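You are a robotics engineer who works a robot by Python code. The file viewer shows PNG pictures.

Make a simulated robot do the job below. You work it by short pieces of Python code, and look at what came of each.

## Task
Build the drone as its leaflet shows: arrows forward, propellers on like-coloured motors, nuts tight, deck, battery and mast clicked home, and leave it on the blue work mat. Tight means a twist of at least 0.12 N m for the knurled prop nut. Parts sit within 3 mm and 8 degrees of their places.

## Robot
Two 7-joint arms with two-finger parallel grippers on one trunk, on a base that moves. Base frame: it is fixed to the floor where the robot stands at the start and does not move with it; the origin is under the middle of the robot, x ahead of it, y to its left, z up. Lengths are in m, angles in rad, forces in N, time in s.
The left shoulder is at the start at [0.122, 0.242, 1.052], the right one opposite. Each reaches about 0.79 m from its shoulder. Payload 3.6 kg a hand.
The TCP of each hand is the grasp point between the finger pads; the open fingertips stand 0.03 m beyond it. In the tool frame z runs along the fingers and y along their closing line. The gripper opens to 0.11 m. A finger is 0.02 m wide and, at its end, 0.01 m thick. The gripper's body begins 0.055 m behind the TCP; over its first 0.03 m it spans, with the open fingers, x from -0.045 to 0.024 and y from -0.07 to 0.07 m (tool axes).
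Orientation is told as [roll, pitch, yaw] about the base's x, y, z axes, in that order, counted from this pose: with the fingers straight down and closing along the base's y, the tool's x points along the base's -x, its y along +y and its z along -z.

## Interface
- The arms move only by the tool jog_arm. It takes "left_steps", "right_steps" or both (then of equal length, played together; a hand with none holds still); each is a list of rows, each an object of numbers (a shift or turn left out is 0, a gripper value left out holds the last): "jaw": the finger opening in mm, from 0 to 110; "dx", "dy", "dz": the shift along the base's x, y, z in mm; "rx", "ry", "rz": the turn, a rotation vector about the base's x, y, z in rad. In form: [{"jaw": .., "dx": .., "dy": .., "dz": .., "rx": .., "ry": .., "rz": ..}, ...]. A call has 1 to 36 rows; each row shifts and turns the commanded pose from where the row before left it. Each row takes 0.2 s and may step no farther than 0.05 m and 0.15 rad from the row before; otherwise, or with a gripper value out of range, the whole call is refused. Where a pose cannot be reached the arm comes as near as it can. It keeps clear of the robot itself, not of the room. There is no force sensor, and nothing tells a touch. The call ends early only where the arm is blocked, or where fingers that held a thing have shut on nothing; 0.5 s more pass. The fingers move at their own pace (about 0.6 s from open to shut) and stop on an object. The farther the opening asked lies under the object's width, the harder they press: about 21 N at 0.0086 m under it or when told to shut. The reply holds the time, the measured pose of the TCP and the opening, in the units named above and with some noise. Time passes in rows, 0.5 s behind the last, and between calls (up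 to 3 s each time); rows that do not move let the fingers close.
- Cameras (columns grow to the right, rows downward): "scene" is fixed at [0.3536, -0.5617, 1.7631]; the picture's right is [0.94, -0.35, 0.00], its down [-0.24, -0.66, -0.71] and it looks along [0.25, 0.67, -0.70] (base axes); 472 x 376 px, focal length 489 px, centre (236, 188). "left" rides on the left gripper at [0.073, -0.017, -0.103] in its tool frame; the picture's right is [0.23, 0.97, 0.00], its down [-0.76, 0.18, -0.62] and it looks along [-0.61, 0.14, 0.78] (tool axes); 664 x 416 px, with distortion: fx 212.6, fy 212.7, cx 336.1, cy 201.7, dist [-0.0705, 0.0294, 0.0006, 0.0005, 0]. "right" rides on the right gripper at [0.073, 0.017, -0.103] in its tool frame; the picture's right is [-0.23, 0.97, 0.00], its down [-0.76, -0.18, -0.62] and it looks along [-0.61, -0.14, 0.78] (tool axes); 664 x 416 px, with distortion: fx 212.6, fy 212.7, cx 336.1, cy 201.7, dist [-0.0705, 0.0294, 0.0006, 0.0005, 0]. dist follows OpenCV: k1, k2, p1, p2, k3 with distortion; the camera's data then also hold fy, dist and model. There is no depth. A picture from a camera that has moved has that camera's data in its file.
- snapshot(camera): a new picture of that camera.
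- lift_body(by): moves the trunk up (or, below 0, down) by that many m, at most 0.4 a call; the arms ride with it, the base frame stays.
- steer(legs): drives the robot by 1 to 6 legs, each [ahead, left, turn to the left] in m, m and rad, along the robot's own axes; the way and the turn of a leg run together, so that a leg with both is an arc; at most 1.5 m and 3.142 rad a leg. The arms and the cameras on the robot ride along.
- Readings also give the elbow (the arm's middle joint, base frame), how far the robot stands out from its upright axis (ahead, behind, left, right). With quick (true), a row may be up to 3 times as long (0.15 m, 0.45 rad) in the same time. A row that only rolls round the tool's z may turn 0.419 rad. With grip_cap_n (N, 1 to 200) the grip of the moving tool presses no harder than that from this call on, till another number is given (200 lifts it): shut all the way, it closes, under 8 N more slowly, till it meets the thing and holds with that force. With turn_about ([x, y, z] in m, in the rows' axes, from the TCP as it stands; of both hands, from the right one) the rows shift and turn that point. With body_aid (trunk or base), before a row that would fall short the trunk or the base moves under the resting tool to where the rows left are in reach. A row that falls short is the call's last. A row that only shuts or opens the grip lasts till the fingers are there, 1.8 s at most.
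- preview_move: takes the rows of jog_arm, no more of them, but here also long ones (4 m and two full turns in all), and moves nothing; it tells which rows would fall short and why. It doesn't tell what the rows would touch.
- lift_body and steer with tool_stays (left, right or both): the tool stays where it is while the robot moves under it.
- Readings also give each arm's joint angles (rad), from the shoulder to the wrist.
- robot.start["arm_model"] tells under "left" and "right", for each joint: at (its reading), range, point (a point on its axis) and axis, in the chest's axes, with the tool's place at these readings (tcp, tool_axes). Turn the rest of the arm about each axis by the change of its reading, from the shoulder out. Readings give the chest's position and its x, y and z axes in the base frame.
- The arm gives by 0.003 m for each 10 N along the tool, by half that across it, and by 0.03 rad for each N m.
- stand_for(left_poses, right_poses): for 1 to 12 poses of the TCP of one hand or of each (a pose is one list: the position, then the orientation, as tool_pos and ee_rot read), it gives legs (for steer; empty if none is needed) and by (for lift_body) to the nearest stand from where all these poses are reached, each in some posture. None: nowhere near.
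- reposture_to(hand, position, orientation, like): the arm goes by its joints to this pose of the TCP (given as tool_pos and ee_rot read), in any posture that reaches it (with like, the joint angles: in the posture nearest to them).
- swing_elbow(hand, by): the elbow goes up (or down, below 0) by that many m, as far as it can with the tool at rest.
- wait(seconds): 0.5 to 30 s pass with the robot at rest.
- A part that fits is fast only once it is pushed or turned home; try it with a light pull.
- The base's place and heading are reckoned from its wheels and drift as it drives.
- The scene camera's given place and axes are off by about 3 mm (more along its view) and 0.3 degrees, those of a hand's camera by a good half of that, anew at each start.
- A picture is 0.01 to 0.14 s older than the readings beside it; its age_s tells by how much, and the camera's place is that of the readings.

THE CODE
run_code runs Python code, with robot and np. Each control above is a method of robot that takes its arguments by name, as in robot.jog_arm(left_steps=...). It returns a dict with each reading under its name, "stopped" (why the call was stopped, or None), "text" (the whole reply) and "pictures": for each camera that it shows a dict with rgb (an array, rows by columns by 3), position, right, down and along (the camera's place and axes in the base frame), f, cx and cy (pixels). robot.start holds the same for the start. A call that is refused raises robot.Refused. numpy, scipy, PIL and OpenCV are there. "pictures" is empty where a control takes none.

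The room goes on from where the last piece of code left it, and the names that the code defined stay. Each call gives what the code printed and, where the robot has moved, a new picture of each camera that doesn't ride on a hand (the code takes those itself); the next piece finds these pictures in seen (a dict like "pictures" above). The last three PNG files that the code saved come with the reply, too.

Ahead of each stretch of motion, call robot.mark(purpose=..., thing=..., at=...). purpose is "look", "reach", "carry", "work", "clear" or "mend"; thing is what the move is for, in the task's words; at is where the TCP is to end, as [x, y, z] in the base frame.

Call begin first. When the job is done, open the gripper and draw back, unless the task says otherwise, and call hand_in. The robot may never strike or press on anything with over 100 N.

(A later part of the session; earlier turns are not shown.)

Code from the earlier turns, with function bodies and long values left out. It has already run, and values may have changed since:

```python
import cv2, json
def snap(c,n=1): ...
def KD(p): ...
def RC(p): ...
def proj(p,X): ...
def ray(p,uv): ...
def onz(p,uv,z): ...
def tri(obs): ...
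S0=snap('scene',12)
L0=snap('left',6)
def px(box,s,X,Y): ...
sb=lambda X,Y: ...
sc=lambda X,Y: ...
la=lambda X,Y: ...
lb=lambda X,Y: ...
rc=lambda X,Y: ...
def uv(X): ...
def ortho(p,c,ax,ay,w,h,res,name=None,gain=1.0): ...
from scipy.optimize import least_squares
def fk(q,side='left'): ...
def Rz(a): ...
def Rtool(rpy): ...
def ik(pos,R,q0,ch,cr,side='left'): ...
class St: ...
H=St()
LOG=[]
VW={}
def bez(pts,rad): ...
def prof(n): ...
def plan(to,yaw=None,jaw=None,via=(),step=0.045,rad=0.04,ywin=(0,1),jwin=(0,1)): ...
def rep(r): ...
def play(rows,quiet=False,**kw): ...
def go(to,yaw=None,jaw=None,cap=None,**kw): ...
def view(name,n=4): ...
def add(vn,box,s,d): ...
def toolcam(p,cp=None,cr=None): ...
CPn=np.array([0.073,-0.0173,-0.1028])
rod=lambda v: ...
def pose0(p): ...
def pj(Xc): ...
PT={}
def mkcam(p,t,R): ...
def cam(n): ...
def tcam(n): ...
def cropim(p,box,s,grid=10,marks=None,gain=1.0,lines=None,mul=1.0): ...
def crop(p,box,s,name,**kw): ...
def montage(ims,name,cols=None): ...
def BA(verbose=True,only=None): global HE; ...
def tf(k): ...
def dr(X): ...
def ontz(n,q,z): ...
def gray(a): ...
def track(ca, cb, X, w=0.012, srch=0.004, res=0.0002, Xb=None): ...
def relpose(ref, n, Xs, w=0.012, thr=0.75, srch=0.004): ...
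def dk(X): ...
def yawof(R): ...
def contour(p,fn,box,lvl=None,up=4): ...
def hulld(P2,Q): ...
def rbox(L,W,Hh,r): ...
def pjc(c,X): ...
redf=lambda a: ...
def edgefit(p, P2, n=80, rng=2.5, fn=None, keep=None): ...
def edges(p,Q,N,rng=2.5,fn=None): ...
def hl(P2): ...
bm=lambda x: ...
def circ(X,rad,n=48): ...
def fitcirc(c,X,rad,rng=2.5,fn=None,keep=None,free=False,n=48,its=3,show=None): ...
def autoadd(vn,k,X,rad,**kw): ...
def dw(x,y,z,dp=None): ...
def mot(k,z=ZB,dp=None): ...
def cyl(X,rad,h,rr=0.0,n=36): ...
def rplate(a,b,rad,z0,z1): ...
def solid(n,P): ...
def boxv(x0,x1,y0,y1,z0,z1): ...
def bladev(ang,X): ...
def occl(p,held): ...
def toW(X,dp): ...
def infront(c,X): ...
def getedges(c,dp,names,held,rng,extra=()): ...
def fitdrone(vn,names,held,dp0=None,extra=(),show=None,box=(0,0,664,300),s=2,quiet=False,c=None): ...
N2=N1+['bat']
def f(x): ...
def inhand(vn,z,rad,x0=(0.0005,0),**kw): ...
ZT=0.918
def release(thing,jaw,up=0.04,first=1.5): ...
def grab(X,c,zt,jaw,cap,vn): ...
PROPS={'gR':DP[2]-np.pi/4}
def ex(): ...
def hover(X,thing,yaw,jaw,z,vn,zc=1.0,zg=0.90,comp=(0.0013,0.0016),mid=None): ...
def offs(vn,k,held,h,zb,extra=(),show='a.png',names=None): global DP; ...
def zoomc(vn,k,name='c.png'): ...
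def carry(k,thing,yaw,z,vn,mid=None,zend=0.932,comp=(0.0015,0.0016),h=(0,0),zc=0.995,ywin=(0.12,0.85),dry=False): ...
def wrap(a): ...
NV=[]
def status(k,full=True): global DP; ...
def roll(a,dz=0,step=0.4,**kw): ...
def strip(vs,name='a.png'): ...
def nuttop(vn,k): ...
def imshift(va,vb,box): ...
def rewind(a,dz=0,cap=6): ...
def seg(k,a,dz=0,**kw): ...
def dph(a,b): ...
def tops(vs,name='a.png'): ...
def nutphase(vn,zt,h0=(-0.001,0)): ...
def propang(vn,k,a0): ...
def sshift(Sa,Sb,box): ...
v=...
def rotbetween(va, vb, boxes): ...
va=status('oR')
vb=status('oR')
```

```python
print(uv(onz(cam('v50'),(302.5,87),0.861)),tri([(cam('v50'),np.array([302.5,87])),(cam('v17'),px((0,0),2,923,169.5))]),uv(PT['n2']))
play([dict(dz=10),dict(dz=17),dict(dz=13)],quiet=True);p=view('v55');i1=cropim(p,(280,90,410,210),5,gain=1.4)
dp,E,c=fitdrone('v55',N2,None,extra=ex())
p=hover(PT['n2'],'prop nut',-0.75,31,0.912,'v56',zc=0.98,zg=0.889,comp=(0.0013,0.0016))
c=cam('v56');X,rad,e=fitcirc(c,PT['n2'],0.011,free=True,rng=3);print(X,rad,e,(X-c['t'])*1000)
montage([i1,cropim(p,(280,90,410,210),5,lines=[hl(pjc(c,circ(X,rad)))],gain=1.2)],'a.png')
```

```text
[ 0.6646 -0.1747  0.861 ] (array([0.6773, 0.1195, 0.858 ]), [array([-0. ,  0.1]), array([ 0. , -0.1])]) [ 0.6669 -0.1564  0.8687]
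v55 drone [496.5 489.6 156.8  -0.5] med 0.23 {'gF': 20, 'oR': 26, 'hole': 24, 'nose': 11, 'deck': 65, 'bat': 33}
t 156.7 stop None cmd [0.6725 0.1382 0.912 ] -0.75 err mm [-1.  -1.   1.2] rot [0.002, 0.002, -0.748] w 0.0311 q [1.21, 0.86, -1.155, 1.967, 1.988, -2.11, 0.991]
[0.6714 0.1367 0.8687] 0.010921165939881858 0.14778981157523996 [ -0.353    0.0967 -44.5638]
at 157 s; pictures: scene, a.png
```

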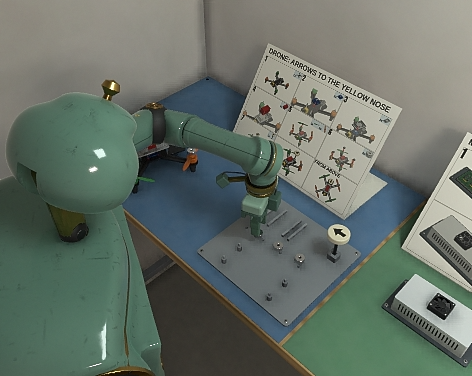

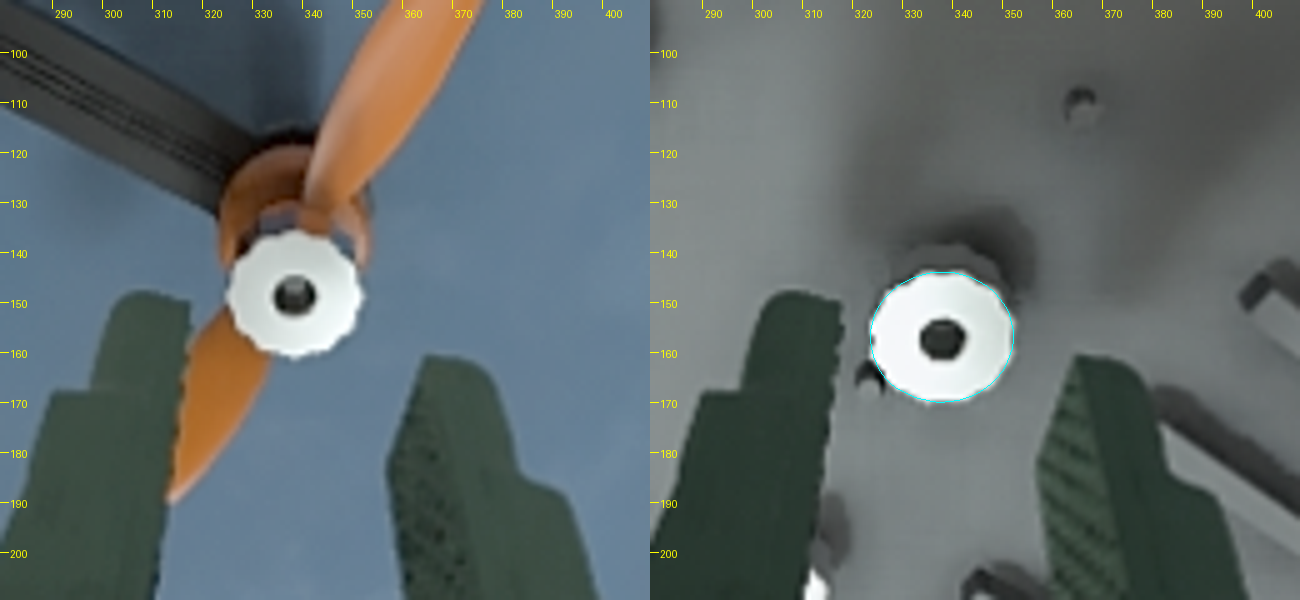

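```python
for a,y,r_ in LOG[-32:]: print(r_['time_s'],round(y,2),r_['left_elbow'],r_['left_joint angles'])
print(H.r['text'])
# wall: junction with the table's left edge seen from the hand
for v,qs in [('v34',[(176,118),(215,30),(228,5)]),('v19',[(603,5),(540,120),(475,235)])]:
    for q in qs: print(v,uv(onz(cam(v),q,0.85)))
# camera housing in the scene pictures
S=snap('scene',4);t,R=pose0(VW['v56'])
pts=[t+R@np.array(x) for x in [CPn,[0.09,-0.02,-0.103],[0.1,-0.023,-0.115],[0.11,-0.025,-0.13],[-0.045,0,-0.055],[-0.045,0,-0.085]]]
t0,R0_=pose0(L0);pts0=[t0+R0_@np.array(x) for x in [CPn,[0.09,-0.02,-0.103],[0.1,-0.023,-0.115],[0.11,-0.025,-0.13],[-0.045,0,-0.055],[-0.045,0,-0.085],[-0.045,-0.02,-0.075]]]
montage([cropim(S,(205,140,305,240),7,marks=proj(S,pts)-0.5),cropim(S0,(85,65,185,165),7,marks=proj(S0,pts0)-0.5)],'a.png')
```

```text
104.8 1.95 [0.307, 0.459, 1.1661] [2.154, 1.641, -2.028, 1.876, 2.131, -1.885, 2.798]
105.6 1.95 [0.3062, 0.4621, 1.1618] [2.133, 1.639, -2.046, 1.874, 2.096, -1.831, 2.772]
106.6 1.95 [0.306, 0.4582, 1.1606] [2.121, 1.634, -2.054, 1.869, 2.08, -1.805, 2.759]
107.7 1.05 [0.3057, 0.4601, 1.165] [2.061, 1.634, -2.0, 1.866, 2.08, -1.789, 1.845]
108.9 -0.55 [0.3069, 0.4615, 1.1633] [2.007, 1.635, -1.939, 1.869, 2.089, -1.798, 0.255]
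110.2 -2.1 [0.3102, 0.4592, 1.1655] [1.916, 1.634, -1.855, 1.871, 2.084, -1.784, -1.3]
111.5 -3.65 [0.3087, 0.4602, 1.1666] [1.834, 1.63, -1.778, 1.866, 2.091, -1.78, -2.854]
112.2 -3.65 [0.3071, 0.4646, 1.1658] [1.838, 1.637, -1.772, 1.869, 2.094, -1.784, -2.857]
117.2 1.9 [0.309, 0.4601, 1.1707] [1.489, 1.634, -1.436, 1.871, 2.101, -1.765, 2.69]
118.7 0.07 [0.3077, 0.4625, 1.1724] [1.422, 1.639, -1.375, 1.878, 2.091, -1.751, 0.852]
120.4 -1.77 [0.3087, 0.4593, 1.1713] [1.367, 1.637, -1.323, 1.876, 2.091, -1.747, -0.986]
121.9 -3.6 [0.3068, 0.4589, 1.1738] [1.319, 1.639, -1.281, 1.874, 2.093, -1.735, -2.826]
126.7 1.9 [0.3082, 0.4594, 1.1805] [0.941, 1.653, -0.927, 1.874, 2.1, -1.693, 2.655]
128.2 0.07 [0.311, 0.4617, 1.1817] [0.937, 1.649, -0.923, 1.869, 2.1, -1.7, 0.824]
128.9 -0.67 [0.3112, 0.4586, 1.1818] [0.935, 1.653, -0.925, 1.873, 2.098, -1.691, 0.086]
131.0 -3.55 [0.3098, 0.462, 1.1762] [1.04, 1.651, -1.012, 1.876, 2.101, -1.71, -2.784]
135.5 1.9 [0.3109, 0.459, 1.1819] [0.89, 1.653, -0.881, 1.869, 2.103, -1.691, 2.656]
137.1 0.07 [0.3105, 0.4594, 1.1817] [0.894, 1.653, -0.885, 1.871, 2.098, -1.688, 0.82]
138.7 -1.77 [0.3101, 0.4611, 1.1798] [1.007, 1.651, -0.984, 1.876, 2.103, -1.709, -1.007]
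140.5 -3.6 [0.3101, 0.4611, 1.1798] [1.005, 1.651, -0.984, 1.874, 2.101, -1.707, -2.836]
145.0 1.9 [0.3119, 0.46, 1.1853] [0.838, 1.658, -0.833, 1.869, 2.105, -1.684, 2.648]
146.5 0.07 [0.3094, 0.4603, 1.1816] [0.941, 1.649, -0.925, 1.873, 2.101, -1.703, 0.826]
147.4 -0.67 [0.31, 0.4631, 1.182] [0.941, 1.655, -0.929, 1.873, 2.1, -1.689, 0.084]
148.4 -0.88 [0.31, 0.4631, 1.182] [0.941, 1.655, -0.927, 1.876, 2.096, -1.691, -0.117]
149.1 -1.12 [0.31, 0.4631, 1.182] [0.941, 1.655, -0.929, 1.874, 2.098, -1.689, -0.367]
149.8 -1.36 [0.3102, 0.4602, 1.1793] [0.942, 1.651, -0.929, 1.871, 2.1, -1.696, -0.607]
150.6 -1.61 [0.31, 0.4593, 1.1802] [0.942, 1.649, -0.927, 1.869, 2.103, -1.703, -0.843]
151.4 -1.85 [0.3105, 0.4613, 1.1813] [0.942, 1.653, -0.929, 1.88, 2.093, -1.696, -1.087]
152.2 -1.92 [0.3116, 0.461, 1.1782] [0.944, 1.648, -0.927, 1.868, 2.103, -1.705, -1.157]
152.8 -1.92 [0.3116, 0.461, 1.1782] [0.944, 1.648, -0.925, 1.871, 2.105, -1.707, -1.164]
153.9 -1.92 [0.3065, 0.4611, 1.1917] [0.967, 1.651, -0.853, 1.868, 2.194, -1.838, -1.11]
156.7 -0.75 [0.497, 0.3622, 1.0743] [1.21, 0.86, -1.155, 1.967, 1.988, -2.11, 0.991]
time_s: 156.7
left_tool_pos: [0.6715, 0.1372, 0.9132]
left_ee_rot: [0.002, 0.002, -0.748]
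left_width: 0.0311
left_joint angles: [1.21, 0.86, -1.155, 1.967, 1.988, -2.11, 0.991]
left_elbow: [0.497, 0.3622, 1.0743]
right_tool_pos: [0.758, -0.5305, 1.085]
right_ee_rot: [0.0, -0.001, -0.001]
right_width: 0.11
right_joint angles: [2.112, 1.002, -1.845, 1.311, -2.084, 2.063, 2.737]
right_elbow: [0.4776, -0.5841, 1.2401]
left joints allow a turn about the tool's z of: [4.363, -2.094]
trunk travel left (down, up): [-0.29, 0.473]
robot x, y, heading: [0.2194, -0.092, 0.001]
stands out: [0.593, 0.311, 0.533, 0.557]
chest position: [0.276, -0.0939, 1.1774]
chest axes: [[0.9878, -0.0015, -0.156], [0.0016, 1.0, 0.0001], [0.156, -0.0003, 0.9878]]
v34 [0.4958 0.4687 0.85  ]
v34 [0.5884 0.4684 0.85  ]
v34 [0.6091 0.4672 0.85  ]
v19 [0.57   0.4653 0.85  ]
v19 [0.6616 0.4729 0.85  ]
v19 [0.8568 0.4681 0.85  ]
at 157 s; pictures: a.png
```

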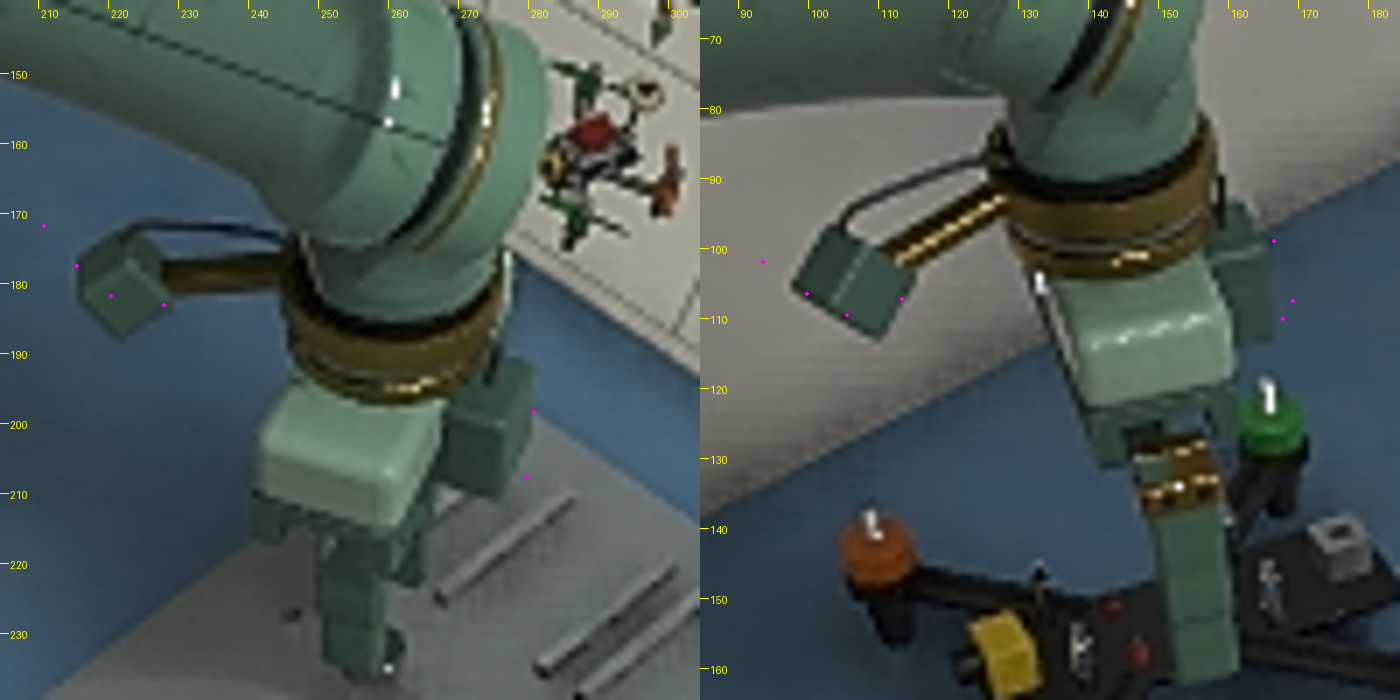

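```python
DP=np.array([0.4959,0.4896,0.1575])
p=grab(X,c,0.8900,30,12,'v57');assert 0.0195<H.r['left_width']<0.0235
zt=0.5*(pose0(p)[0][2]+0.890)-0.8687;print(zt);h=inhand('v57',zt,0.0036,rng=2);print(nutphase('v57',zt,(0,0)))
p=carry('gR','prop nut',1.6,0.960,'v58',h=h,zc=0.99,zend=0.946,comp=(0.002,0.0018),ywin=(0.06,0.95))
h=inhand('v58',zt,0.0036,rng=2);print(nutphase('v58',zt,(0,0)))
o=offs('v58','gR','nut',h,zt+0.014,extra=ex());zoomc('v58','gR');print(H.r['left_elbow'],[l for l in H.r['text'].split('\n') if 'allow' in l])
```

```text
t 158.6 stop None cmd [0.6723 0.1383 0.8887] -0.75 err mm [-2.  -0.4  2.1] rot [0.002, 0.003, -0.749] w 0.0205 q [1.15, 0.852, -1.152, 1.946, 1.909, -2.063, 0.946]
0.0215963385639375
in hand [-1.2459 -0.0461 21.5963] 3.71 0.05
(6.7, 0.21, array([-1.21,  0.16]))
t 163.2 stop None cmd [0.5684 0.5873 0.96  ] 1.6 err mm [-2.   0.2  2.2] rot [0.0, 0.001, 1.597] w 0.0205 q [1.218, 1.635, -1.183, 1.276, 2.182, -1.763, 1.787]
in hand [-0.8539 -0.2392 21.5963] 3.51 0.11
(7.7, 0.22, array([-1.05,  0.07]))
v58 drone [495.4 490.6 156.1   0. ] med 0.22 {'gR': 16, 'oF': 19, 'hole': 24, 'nose': 11, 'deck': 32, 'bat': 19}
t-cmd [-2.3 -0.4  1.8] shaft tip - part [-0.2  -0.17 -8.22] rel z 0.9618
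[0.3084, 0.4595, 1.1804] ["left joints allow a turn about the tool's z of: [4.712, -1.222]"]
at 163 s; pictures: scene, a.png, c.png
```

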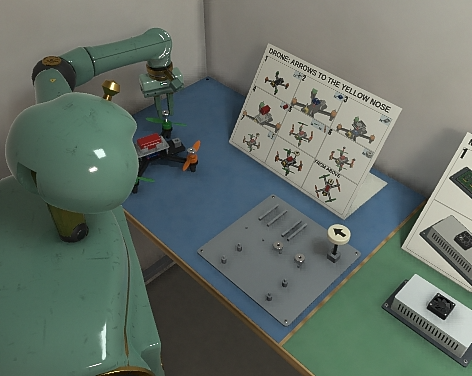

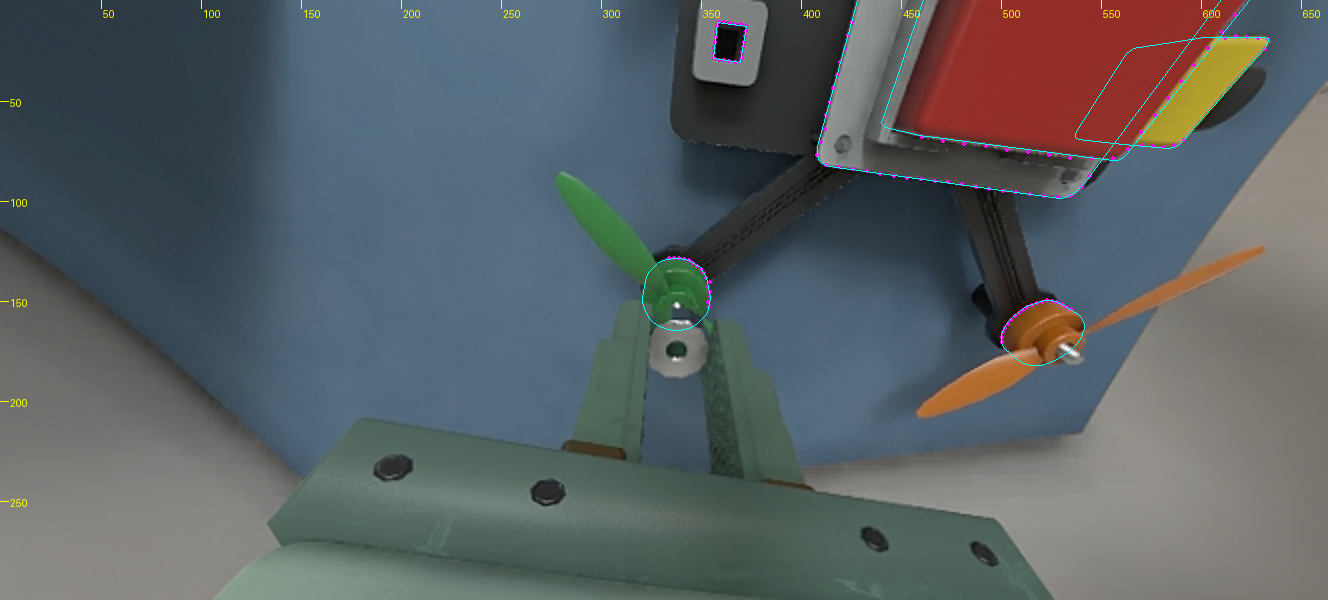

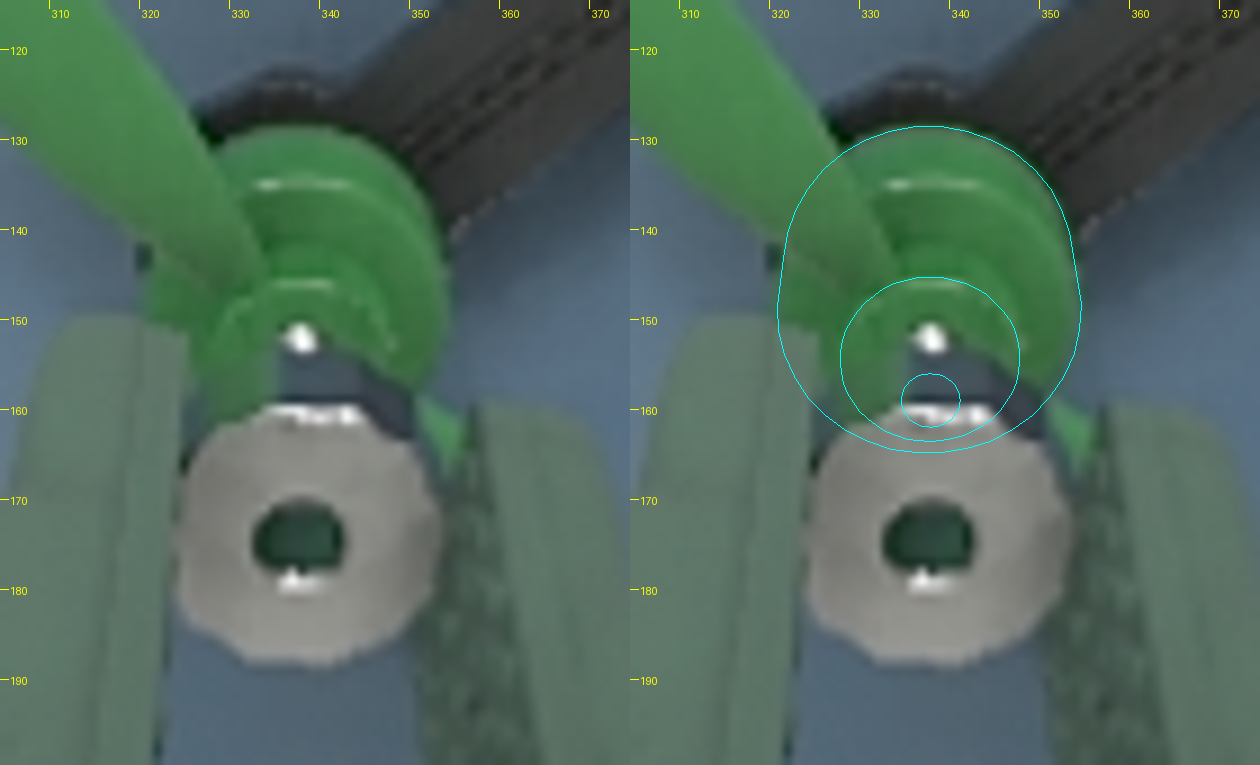

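```python
h=np.array([-0.001,0.0])
r=play([dict(dx=-0.1,dy=-0.2,dz=-3),dict(dz=-4),dict(dz=-3),dict(dz=-2.7)])
p=view('v59');o=offs('v59','gR','nut',h,zt+0.014,extra=ex(),show=None);zoomc('v59','gR');print(nutphase('v59',zt),nuttop('v59','gR'))
```

```text
t 164.4 stop None cmd [0.5683 0.5871 0.9473] 1.6 err mm [ 0.1 -0.8  3.4] rot [-0.002, 0.001, 1.597] w 0.0205 q [1.201, 1.63, -1.204, 1.276, 2.169, -1.712, 1.766]
v59 drone [496.7 489.6 153.7   0.2] med 0.28 {'gR': 13, 'oF': 21, 'hole': 24, 'nose': 6, 'deck': 30, 'bat': 19}
t-cmd [-0.7 -1.6  3.2] shaft tip - part [-0.08  0.04  3.3 ] rel z 0.9503
(8.0, 0.25, array([-1.16,  0.05])) 0.9289
at 164 s; pictures: scene, c.png
```

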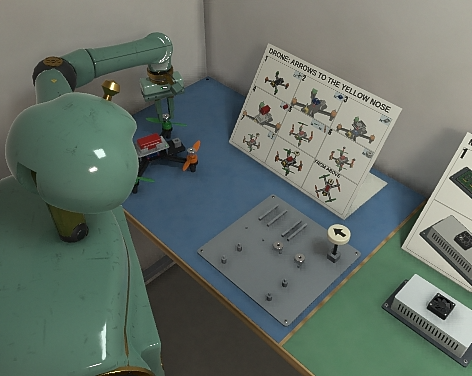

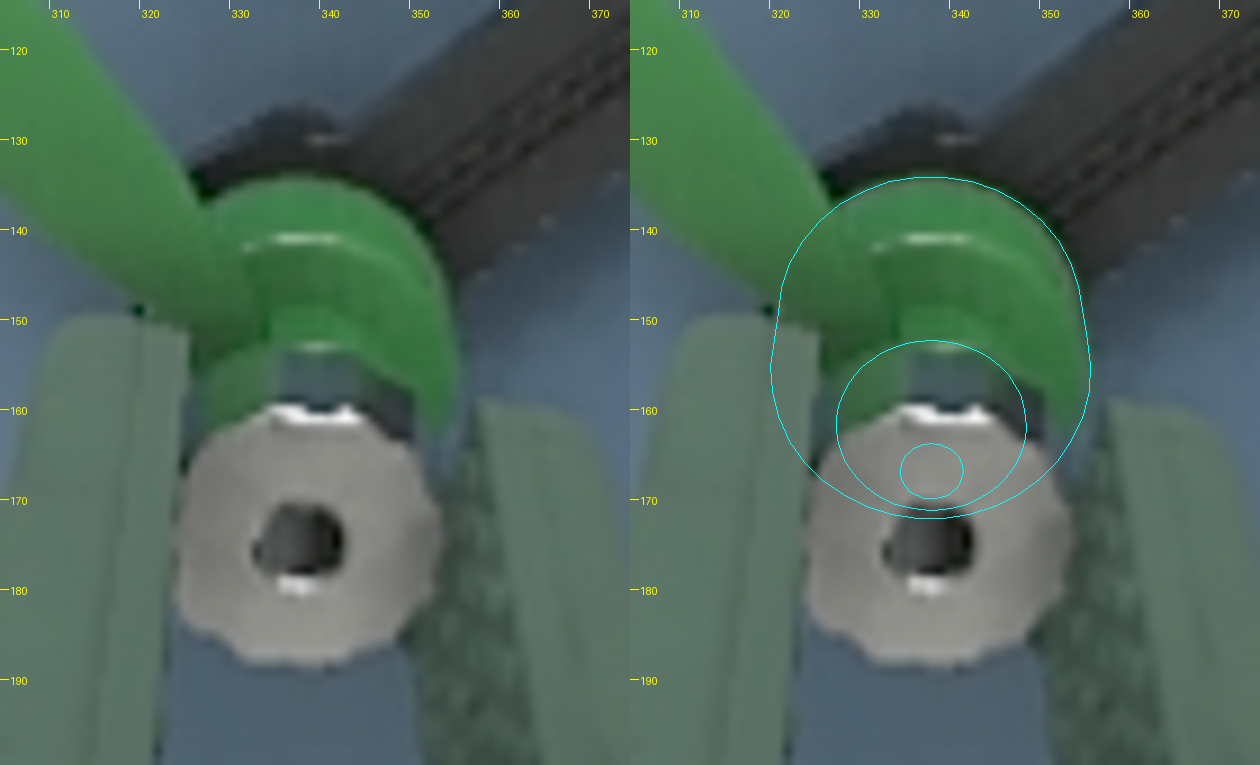

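```python
def stroke1(k,a,h,dz=-0.5):
    X=mot(k);robot.mark(purpose='work',thing='prop nut',at=[X[0],X[1],0.946])
    e=Rtool([0,0,H.yaw])@np.array([h[0],h[1],0.0]);y0=H.yaw
    if np.linalg.norm(e)>0.0005:
        try:
            roll(a,dz=dz,turn_about=[float(x) for x in e]);H.p=H.p+e-Rz(H.yaw-y0)@e;print('turned about the nut')
        except robot.Refused as x:
            print('refused',x);roll(a,dz=dz)
    else: roll(a,dz=dz)
    v=status(k);print('   top',nuttop(v,k),propang(v,k,PROPS[k]),H.r['left_joint angles'],[l[-18:] for l in H.r['text'].split('\n') if 'allow' in l]);return v
v=stroke1('gR',-4.55,h);montage([cropim(VW[v],(0,0,664,260),2,gain=1.3,grid=50)],'a.png')
```

```text
turned about the nut
w27 yaw -2.95 lag mrad -0.0 t-cmd [-1.  -1.3  3. ] z 0.9498 relz 0.9489 axis off [-0.8  0. ] drone [496.1 490.5 149.5   0.9] 75 w 0.0205 nut (7.5, 0.23, array([-1.23, -0.25]))
   top 0.928 [(-0.5, 1342), (-0.4, 828)] [1.134, 1.625, -1.141, 1.264, 2.169, -1.71, -2.786] ['of: [0.175, -5.76]']
at 167 s; pictures: scene, a.png
```

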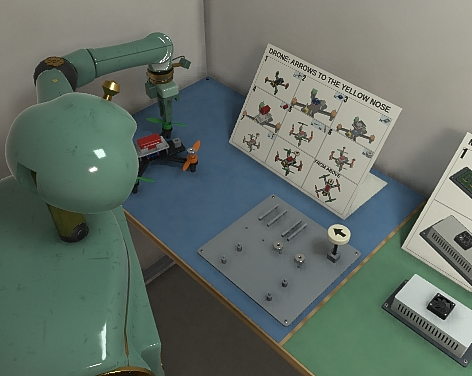

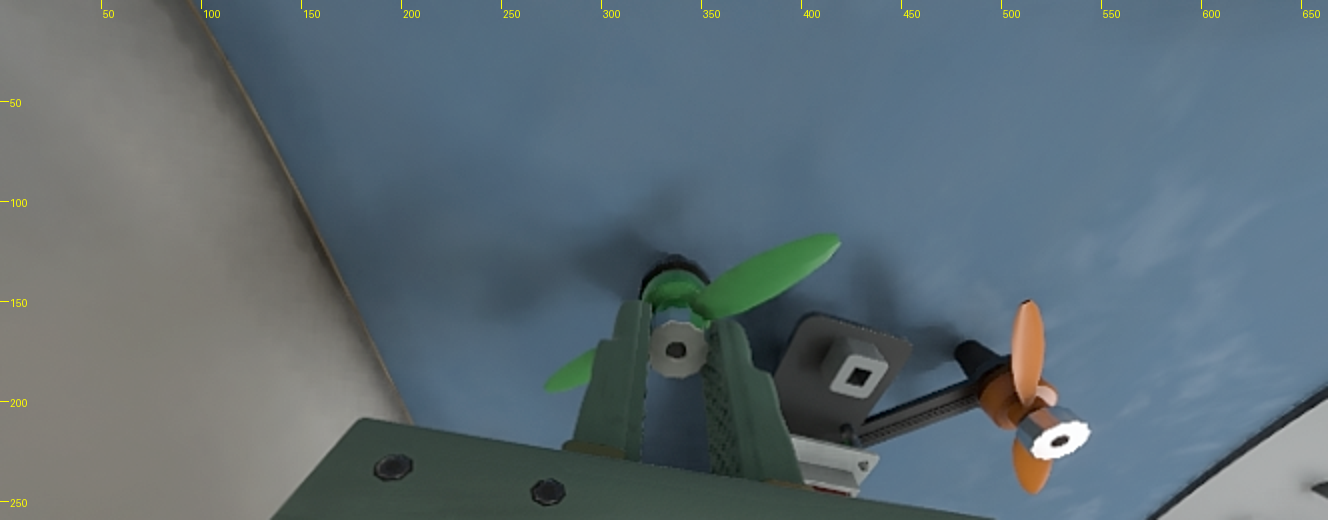

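```python
A315=np.radians(315)
def cycle(k,turn,back=A315,dxy=(0,0),dz0=-0.3,dz1=-0.4,cap=12):
    n=int(np.ceil(back/0.41));m=int(np.ceil((turn-0.14)/0.41))
    rows=[dict(jaw=30),dict(dx=float(dxy[0]),dy=float(dxy[1]),dz=dz0,rz=0.14)]+[dict(rz=(back-0.14)/n)]*n+[dict(jaw=0),dict(dz=dz1,rz=-0.14)]+[dict(rz=-(turn-0.14)/m)]*m
    play(rows,quiet=True,grip_cap_n=cap);v=status(k)
    d=(nutphase(v,zt)[0]-nutphase(NV[-2],zt)[0]-np.degrees(back)+15)%30-15
    print('   top',nuttop(v,k),'slip',round(d,1),propang(v,k,PROPS[k]));return v,d
def axoff(v,k): p=VW[v];t,R=pose0(p);dp=p['dp'];return ((mot(k,ZT+dp[3],dp)-(t+R@[0.0002,0,0.03]))[:2]*1000)
DP=VW[v]['dp'][:3].copy();DP[2]=0.151
for i in range(3):
    v,d=cycle('gR',A315,dxy=axoff(NV[-1],'gR') if i==0 else (0,0),dz0=0 if i==0 else -0.3)
    if abs(d)>4 or abs(VW[v]['dp'][2]-DP[2])>0.015: break
tops(NV[-3:])
```

```text
w28 yaw -2.95 lag mrad -4.4 t-cmd [-1.1 -1.8  1. ] z 0.9474 relz 0.9467 axis off [0.3 0.3] drone [496.2 490.2 149.7   0.7] 75 w 0.0205 nut (-8.5, 0.3, array([-0.62,  0.44]))
   top 0.9269 slip -1.0 [(-0.5, 1341), (-0.4, 826)]
w29 yaw -2.95 lag mrad -4.4 t-cmd [-0.4 -1.7  0.9] z 0.9466 relz 0.946 axis off [0.6 0.4] drone [497.1 490.5 148.6   0.6] 75 w 0.0205 nut (9.3, 0.25, array([-0.24,  0.32]))
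   top 0.9262 slip 2.8 [(-0.7, 1348), (-0.3, 818)]
w30 yaw -2.95 lag mrad -3.5 t-cmd [-2.5 -1.4  1. ] z 0.946 relz 0.9454 axis off [1.1 0.5] drone [495.4 490.9 147.6   0.6] 74 w 0.0205 nut (-7.5, 0.29, array([0.54, 0.37]))
   top 0.9252 slip -1.8 [(-0.9, 1343), (-0.3, 831)]
at 191 s; pictures: scene, a.png
```

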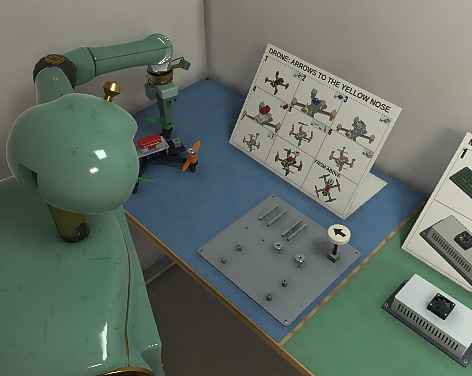

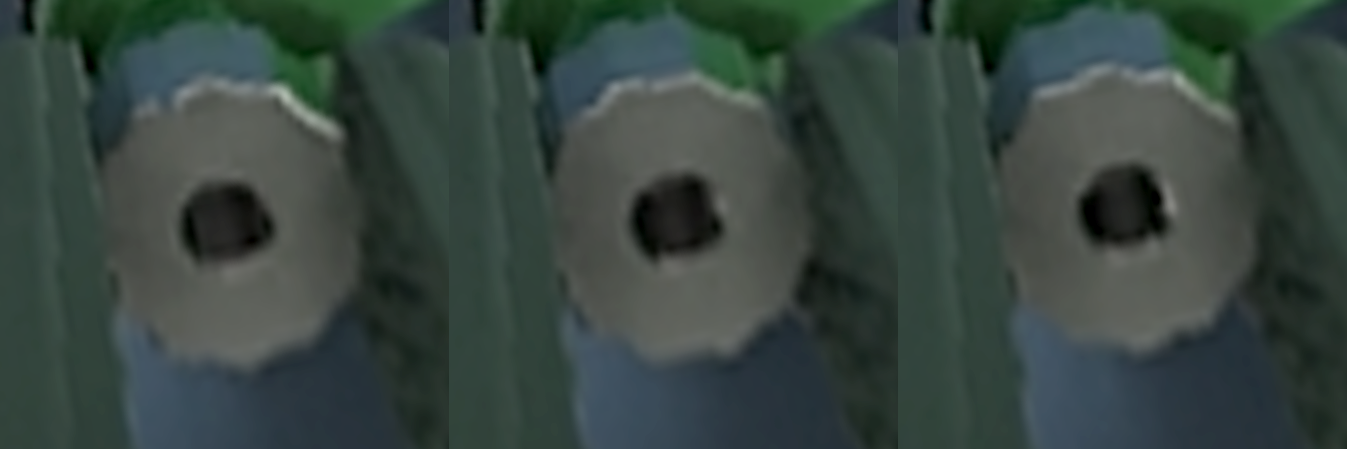

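```python
def finish(k,first=2.9,ymin=-3.0,step=np.radians(24)):
    global DP
    DP=VW[NV[-1]]['dp'][:3].copy()
    v,d=cycle(k,first,dxy=axoff(NV[-1],k),dz0=0,dz1=-0.3,cap=12);w0=VW[NV[-2]]['w']
    while abs(d)<4.5 and abs(VW[v]['w']-w0)<0.0005 and abs(VW[v]['dp'][2]-DP[2])<0.02 and H.yaw-step>ymin:
        play([dict(rz=-step/2)]*2,quiet=True);v=status(k);d=dph(NV[-2],NV[-1]);print('   slip',round(d,1),nuttop(v,k))
    return v
v=finish('gR');tops(NV[-3:])
```

```text
w31 yaw -0.352 lag mrad -4.7 t-cmd [-0.7 -0.6  1.4] z 0.9461 relz 0.9475 axis off [ 1.8 -1.3] drone [497.4 491.5 132.   -1.3] 101 w 0.0205 nut (7.3, 0.21, array([-0.06,  0.21]))
   top 0.9229 slip -0.2 [(-0.6, 1432)]
w32 yaw -0.771 lag mrad 0.5 t-cmd [-0.5 -0.8  1.2] z 0.9459 relz 0.9459 axis off [-0.2 -0.1] drone [497.  491.4 146.7   0.1] 157 w 0.0205 nut (7.4, 0.21, array([-0.09,  0.2 ]))
   slip 0.1 0.9246
w33 yaw -1.19 lag mrad 1.7 t-cmd [-1.3 -1.2  0.9] z 0.9456 relz 0.9454 axis off [-0.1 -0.2] drone [496.  491.2 144.    0.2] 124 w 0.0205 nut (7.0, 0.27, array([-0.3 ,  0.22]))
   slip -0.4 0.9242
w34 yaw -1.609 lag mrad 1.2 t-cmd [-1.6 -1.4  1.3] z 0.946 relz 0.9454 axis off [-0.1  0.8] drone [496.3 491.5 150.3   0.6] 43 w 0.0216 nut (-3.0, 0.25, array([-0.02,  0.11]))
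   slip -10.0 0.9252
at 200 s; pictures: scene, a.png
```

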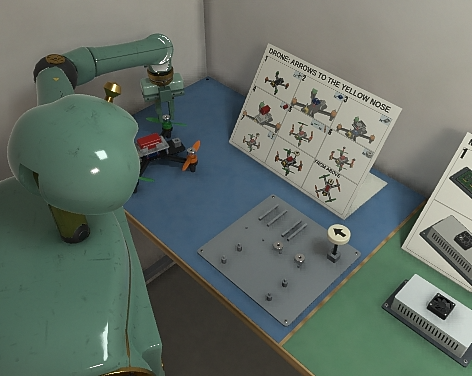

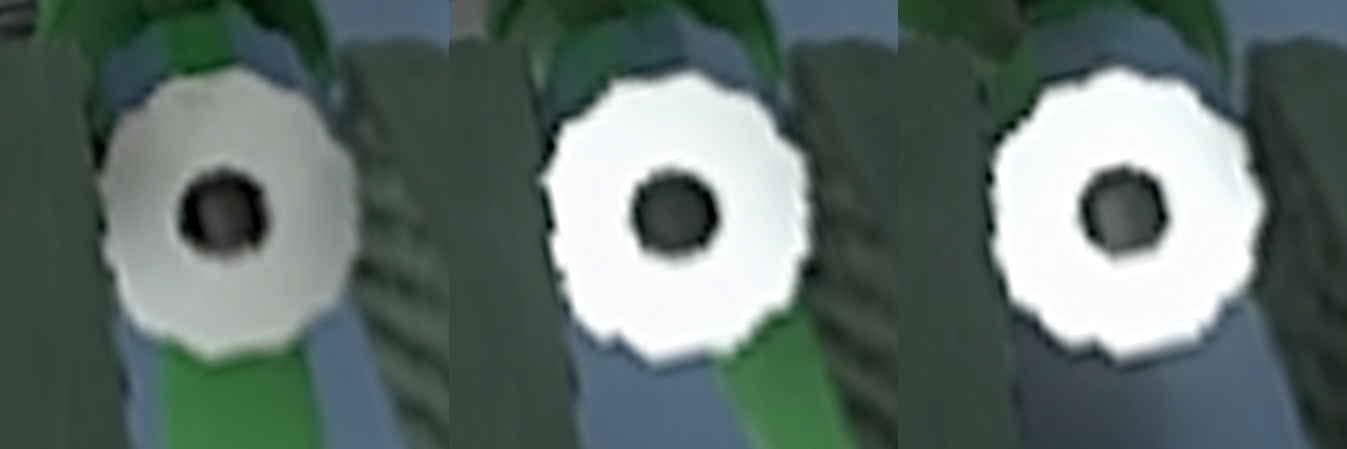

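```python
def flowyaw(va,vb):
    # turn of the hand about the vertical between two still pictures (surroundings only)
    A=cv2.cvtColor(VW[va]['rgb'],cv2.COLOR_RGB2GRAY);B=cv2.cvtColor(VW[vb]['rgb'],cv2.COLOR_RGB2GRAY);m=np.full(A.shape,255,np.uint8)
    for v in (va,vb):
        for o in occl(VW[v],'nut'): cv2.fillConvexPoly(m,hl(o).astype(np.int32),0)
    m=cv2.erode(m,np.ones((25,25),np.uint8));m[:8]=0;m[:,:8]=0;m[:,-8:]=0
    P0=cv2.goodFeaturesToTrack(A,60,0.03,10,mask=m);P1,st,_=cv2.calcOpticalFlowPyrLK(A,B,P0,None,winSize=(15,15),maxLevel=1)
    P0=P0[st==1];P1=P1[st==1];p=VW[va];t,R=pose0(p);c=mkcam(p,t,R)
    XX=np.array([c['position']+ray(c,q)*min(0.4,abs((0.89-c['position'][2])/min(ray(c,q)[2],-1e-3))) for q in P0])
    s=least_squares(lambda x:np.r_[(pjc(mkcam(p,t+x[:3]/1000,rod(x[3:]/1000)@R),XX)-P1).ravel()/0.15,x/np.array([.5,.5,1,1.5,1.5,30])],np.zeros(6),loss='soft_l1')
    print('hand change mm/mrad',s.x.round(1),len(P0),'-> torque',round(-s.x[5]/30,2));return -s.x[5]/30
def snug(k):
    play([dict(jaw=0),dict(rz=-np.radians(4))],quiet=True,grip_cap_n=18);va=status(k);print('slip',round(dph(NV[-2],NV[-1]),1))
    robot.mark(purpose='clear',thing='prop nut',at=list(H.p+[0,0,0.04]))
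    play([dict(jaw=31)],quiet=True);vb=status(k);return flowyaw(va,vb)
flowyaw('w25','w26');TQ={'gR':snug('gR')}
```

```text
hand change mm/mrad [ -0.1  -0.7   0.1   2.2  -1.7 -10.7] 60 -> torque 0.36
w35 yaw -1.679 lag mrad -0.3 t-cmd [-0.7 -1.   1. ] z 0.9457 relz 0.9458 axis off [-0.4  0.4] drone [496.9 491.5 150.2  -0.1] 34 w 0.0217 nut (-7.5, 0.32, array([-0.52,  0.12]))
slip -4.5
w36 yaw -1.679 lag mrad -0.5 t-cmd [-0.9 -1.3  1.1] z 0.9458 relz 0.9456 axis off [0.1 0.7] drone [496.9 491.5 149.3   0.2] 35 w 0.0311 nut (-7.7, 0.29, array([0.03, 0.19]))
hand change mm/mrad [-0.1 -0.4  0.2  2.3  0.1 -0.5] 21 -> torque 0.02
at 202 s; pictures: scene
```

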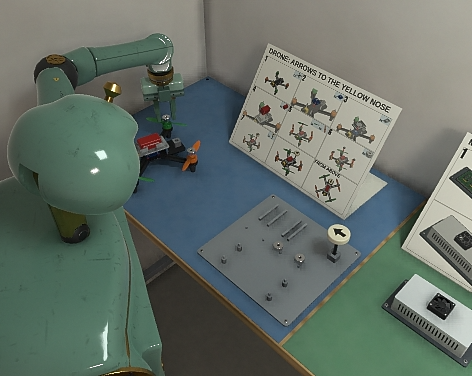

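```python
X=mot('gR');robot.mark(purpose='work',thing='prop nut',at=[X[0],X[1],0.946])
play([dict(rz=np.radians(14.8),jaw=26),dict(jaw=0)],quiet=True,grip_cap_n=200);status('gR')
play([dict(rz=-np.radians(1.5))]*2,quiet=True);status('gR');print(dph(NV[-2],NV[-1]))
tops(NV[-3:])
```

```text
w37 yaw -1.42 lag mrad -3.5 t-cmd [-1.1 -0.7  0.9] z 0.9456 relz 0.9454 axis off [-0.1  0.2] drone [496.5 491.8 148.5   0.1] 86 w 0.0205 nut (7.7, 0.22, array([-0.36,  0.23]))
w38 yaw -1.473 lag mrad 7.0 t-cmd [-1.  -1.1  0.9] z 0.9456 relz 0.9456 axis off [-0.1  0.3] drone [496.4 491.8 145.1   0. ] 79 w 0.0205 nut (5.8, 0.21, array([-0.22,  0.22]))
-1.9000000000000004
at 204 s; pictures: scene, a.png
```

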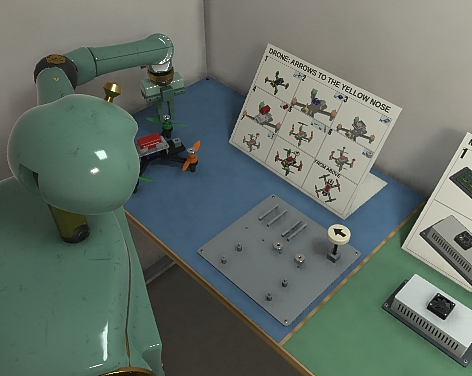

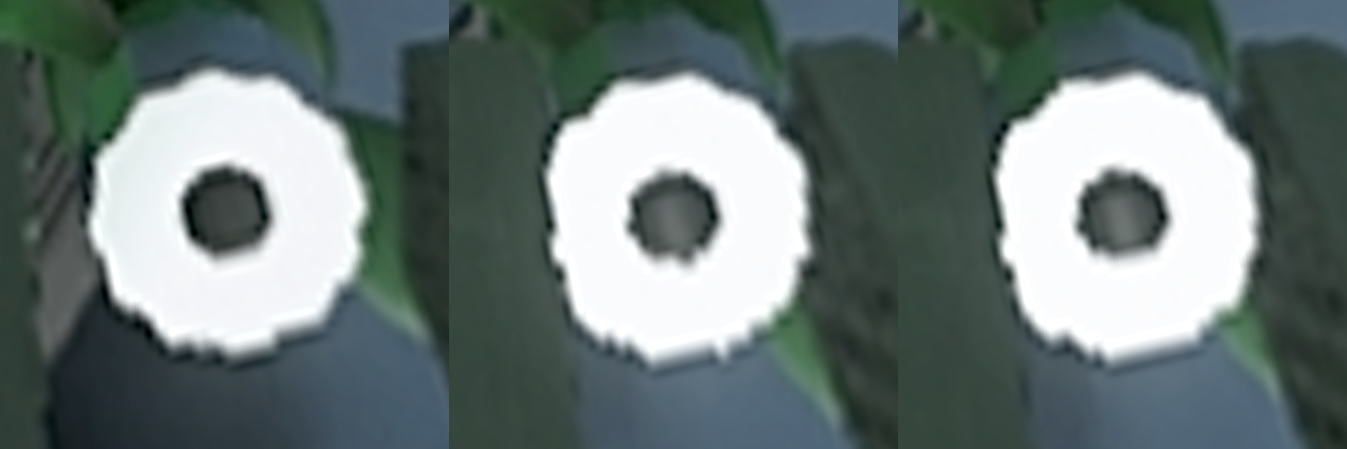

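```python
play([dict(rz=-np.radians(2))],quiet=True);va=status('gR');print(dph(NV[-2],NV[-1]))
robot.mark(purpose='clear',thing='prop nut',at=list(H.p+[0,0,0.04]))
play([dict(jaw=31)],quiet=True);vb=status('gR');TQ['gR']=flowyaw(va,vb)
```

```text
w39 yaw -1.508 lag mrad 9.3 t-cmd [-0.7 -1.3  1.3] z 0.946 relz 0.9455 axis off [-0.2  0.4] drone [496.6 491.7 146.4   0.5] 76 w 0.0205 nut (5.6, 0.22, array([-0.2 ,  0.21]))
-0.1999999999999993
w40 yaw -1.508 lag mrad -0.3 t-cmd [-0.7 -2.4  1.3] z 0.946 relz 0.9451 axis off [-0.6  0.4] drone [496.1 490.7 145.    0.9] 71 w 0.0305 nut (5.0, 0.31, array([-0.42, -0.31]))
hand change mm/mrad [ 0.2  0.  -1.  -4.9 -0.5 -9. ] 29 -> torque 0.3
at 205 s; pictures: scene
```

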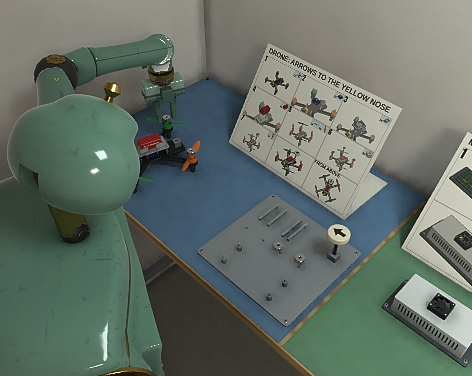

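```python
DP=np.array([0.4964,0.4913,0.146])
play([dict(dz=10),dict(dz=17),dict(dz=13)],quiet=True);p=view('v60');i1=cropim(p,(280,90,410,210),5,gain=1.4)
dp,E,c=fitdrone('v60',N2,None,extra=ex())
p=hover(PT['n3'],'prop nut',-0.75,31,0.912,'v61',zc=0.995,zg=0.890,comp=(0.0013,0.0016))
c=cam('v61');X,rad,e=fitcirc(c,PT['n3'],0.011,free=True,rng=3);print(X,rad,e,(X-c['t'])*1000,H.r['left_elbow'])
print(nutphase('v56',0.0445,(0,0)),nutphase('v61',c['t'][2]-X[2],(0,0)))
montage([i1,cropim(p,(280,90,410,210),5,lines=[hl(pjc(c,circ(X,rad)))],gain=1.2)],'a.png')
```

```text
v60 drone [495.9 490.7 141.    0.7] med 0.17 {'gR': 25, 'oF': 22, 'hole': 24, 'nose': 15, 'deck': 36}
t 210.2 stop None cmd [0.7017 0.085  0.912 ] -0.75 err mm [-1.1 -1.5  0.3] rot [0.002, -0.003, -0.755] w 0.0305 q [1.206, 0.649, -1.108, 1.824, 1.991, -2.232, 1.079]
[0.6999 0.0829 0.8688] 0.010919292784225772 0.13990156696190317 [ -0.4319  -0.0193 -43.8606] [0.532, 0.3157, 1.0505]
(1.4, 0.29, array([ 0.23, -0.25])) (1.6, 0.31, array([ 0.42, -0.37]))
at 210 s; pictures: scene, a.png
```

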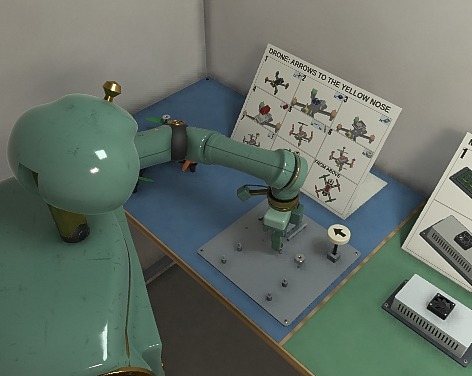

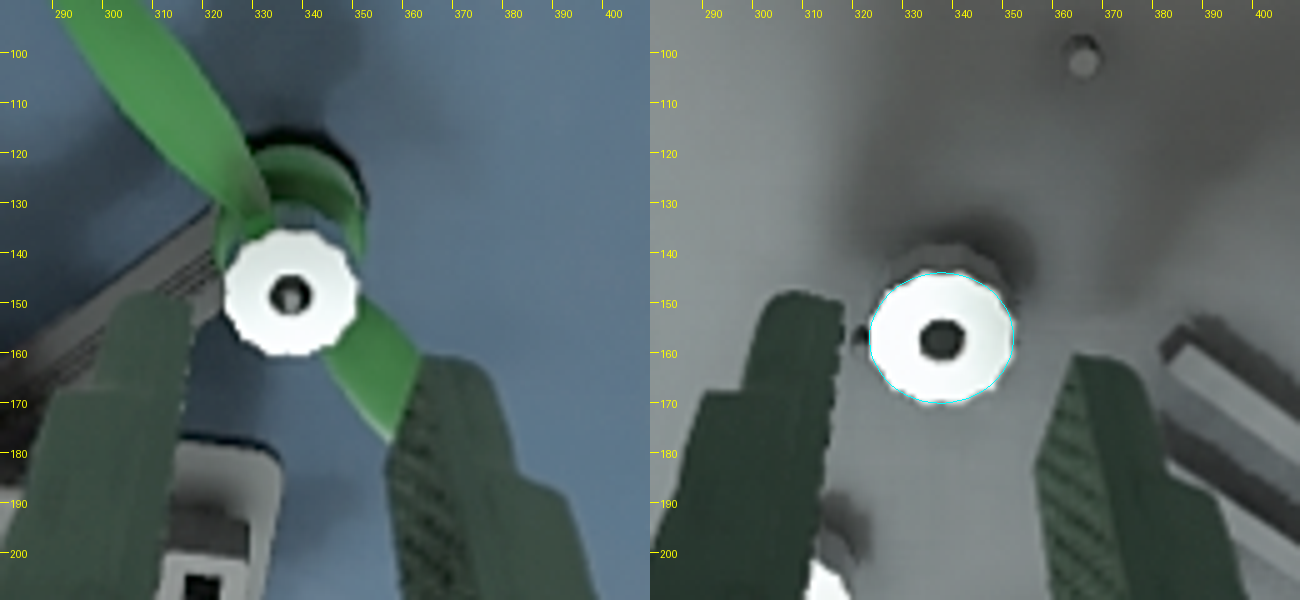

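```python
DP=np.array([0.4962,0.4911,0.1435])
def grab(X,c,zt,jaw,cap,vn,dyaw=0):
    d=X-c['t'];r=play(plan(H.p+[d[0]*0.8,d[1]*0.8,zt-c['t'][2]],yaw=H.yaw+dyaw,jaw=jaw,step=0.016)+[dict(jaw=0)],grip_cap_n=cap);return view(vn)
p=grab(X+[0.0004,-0.0004,0],c,0.8903,29,12,'v62',dyaw=np.radians(5.3));assert 0.0195<H.r['left_width']<0.0235
zt=0.5*(pose0(p)[0][2]+0.8903)-0.8688;print(zt);h=inhand('v62',zt,0.0036,rng=2);print(nutphase('v62',zt,(0,0)))
p=carry('oF','prop nut',1.45,0.960,'v63',mid=[0.56,0.33,1.005],h=h,zc=0.99,zend=0.946,comp=(0.0014,0.0014),ywin=(0.06,0.95))
h=inhand('v63',zt,0.0036,rng=2);print(nutphase('v63',zt,(0,0)))
o=offs('v63','oF','nut',h,zt+0.014,extra=ex());zoomc('v63','oF');print(H.r['left_elbow'],[l for l in H.r['text'].split('\n') if 'allow' in l])
```

```text
t 211.8 stop None cmd [0.7016 0.0847 0.8897] -0.657 err mm [-0.6 -0.8 -0.6] rot [0.0, 0.002, -0.66] w 0.0209 q [1.162, 0.641, -1.115, 1.798, 1.916, -2.18, 1.121]
0.021295287417500974
in hand [ 0.9377  0.0154 21.2953] 3.65 0.05
(7.3, 0.23, array([0.99, 0.12]))
t 215.9 stop None cmd [0.4016 0.5653 0.96  ] 1.45 err mm [-0.6 -1.5  0.8] rot [0.0, -0.002, 1.45] w 0.0208 q [1.428, 2.155, -1.536, 1.751, 2.166, -1.581, 1.503]
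in hand [ 1.0081 -0.039  21.2953] 3.65 0.09
(8.2, 0.3, array([ 1.17, -0.11]))
v63 drone [495.9 491.4 142.    0.3] med 0.24 {'gR': 20, 'oF': 16, 'hole': 24, 'nose': 19, 'deck': 31, 'bat': 16}
t-cmd [ 0.1 -1.8  1.3] shaft tip - part [-1.77  0.8  -7.68] rel z 0.961
[0.1552, 0.426, 1.2174] ["left joints allow a turn about the tool's z of: [5.061, -2.269]"]
at 216 s; pictures: scene, a.png, c.png
```

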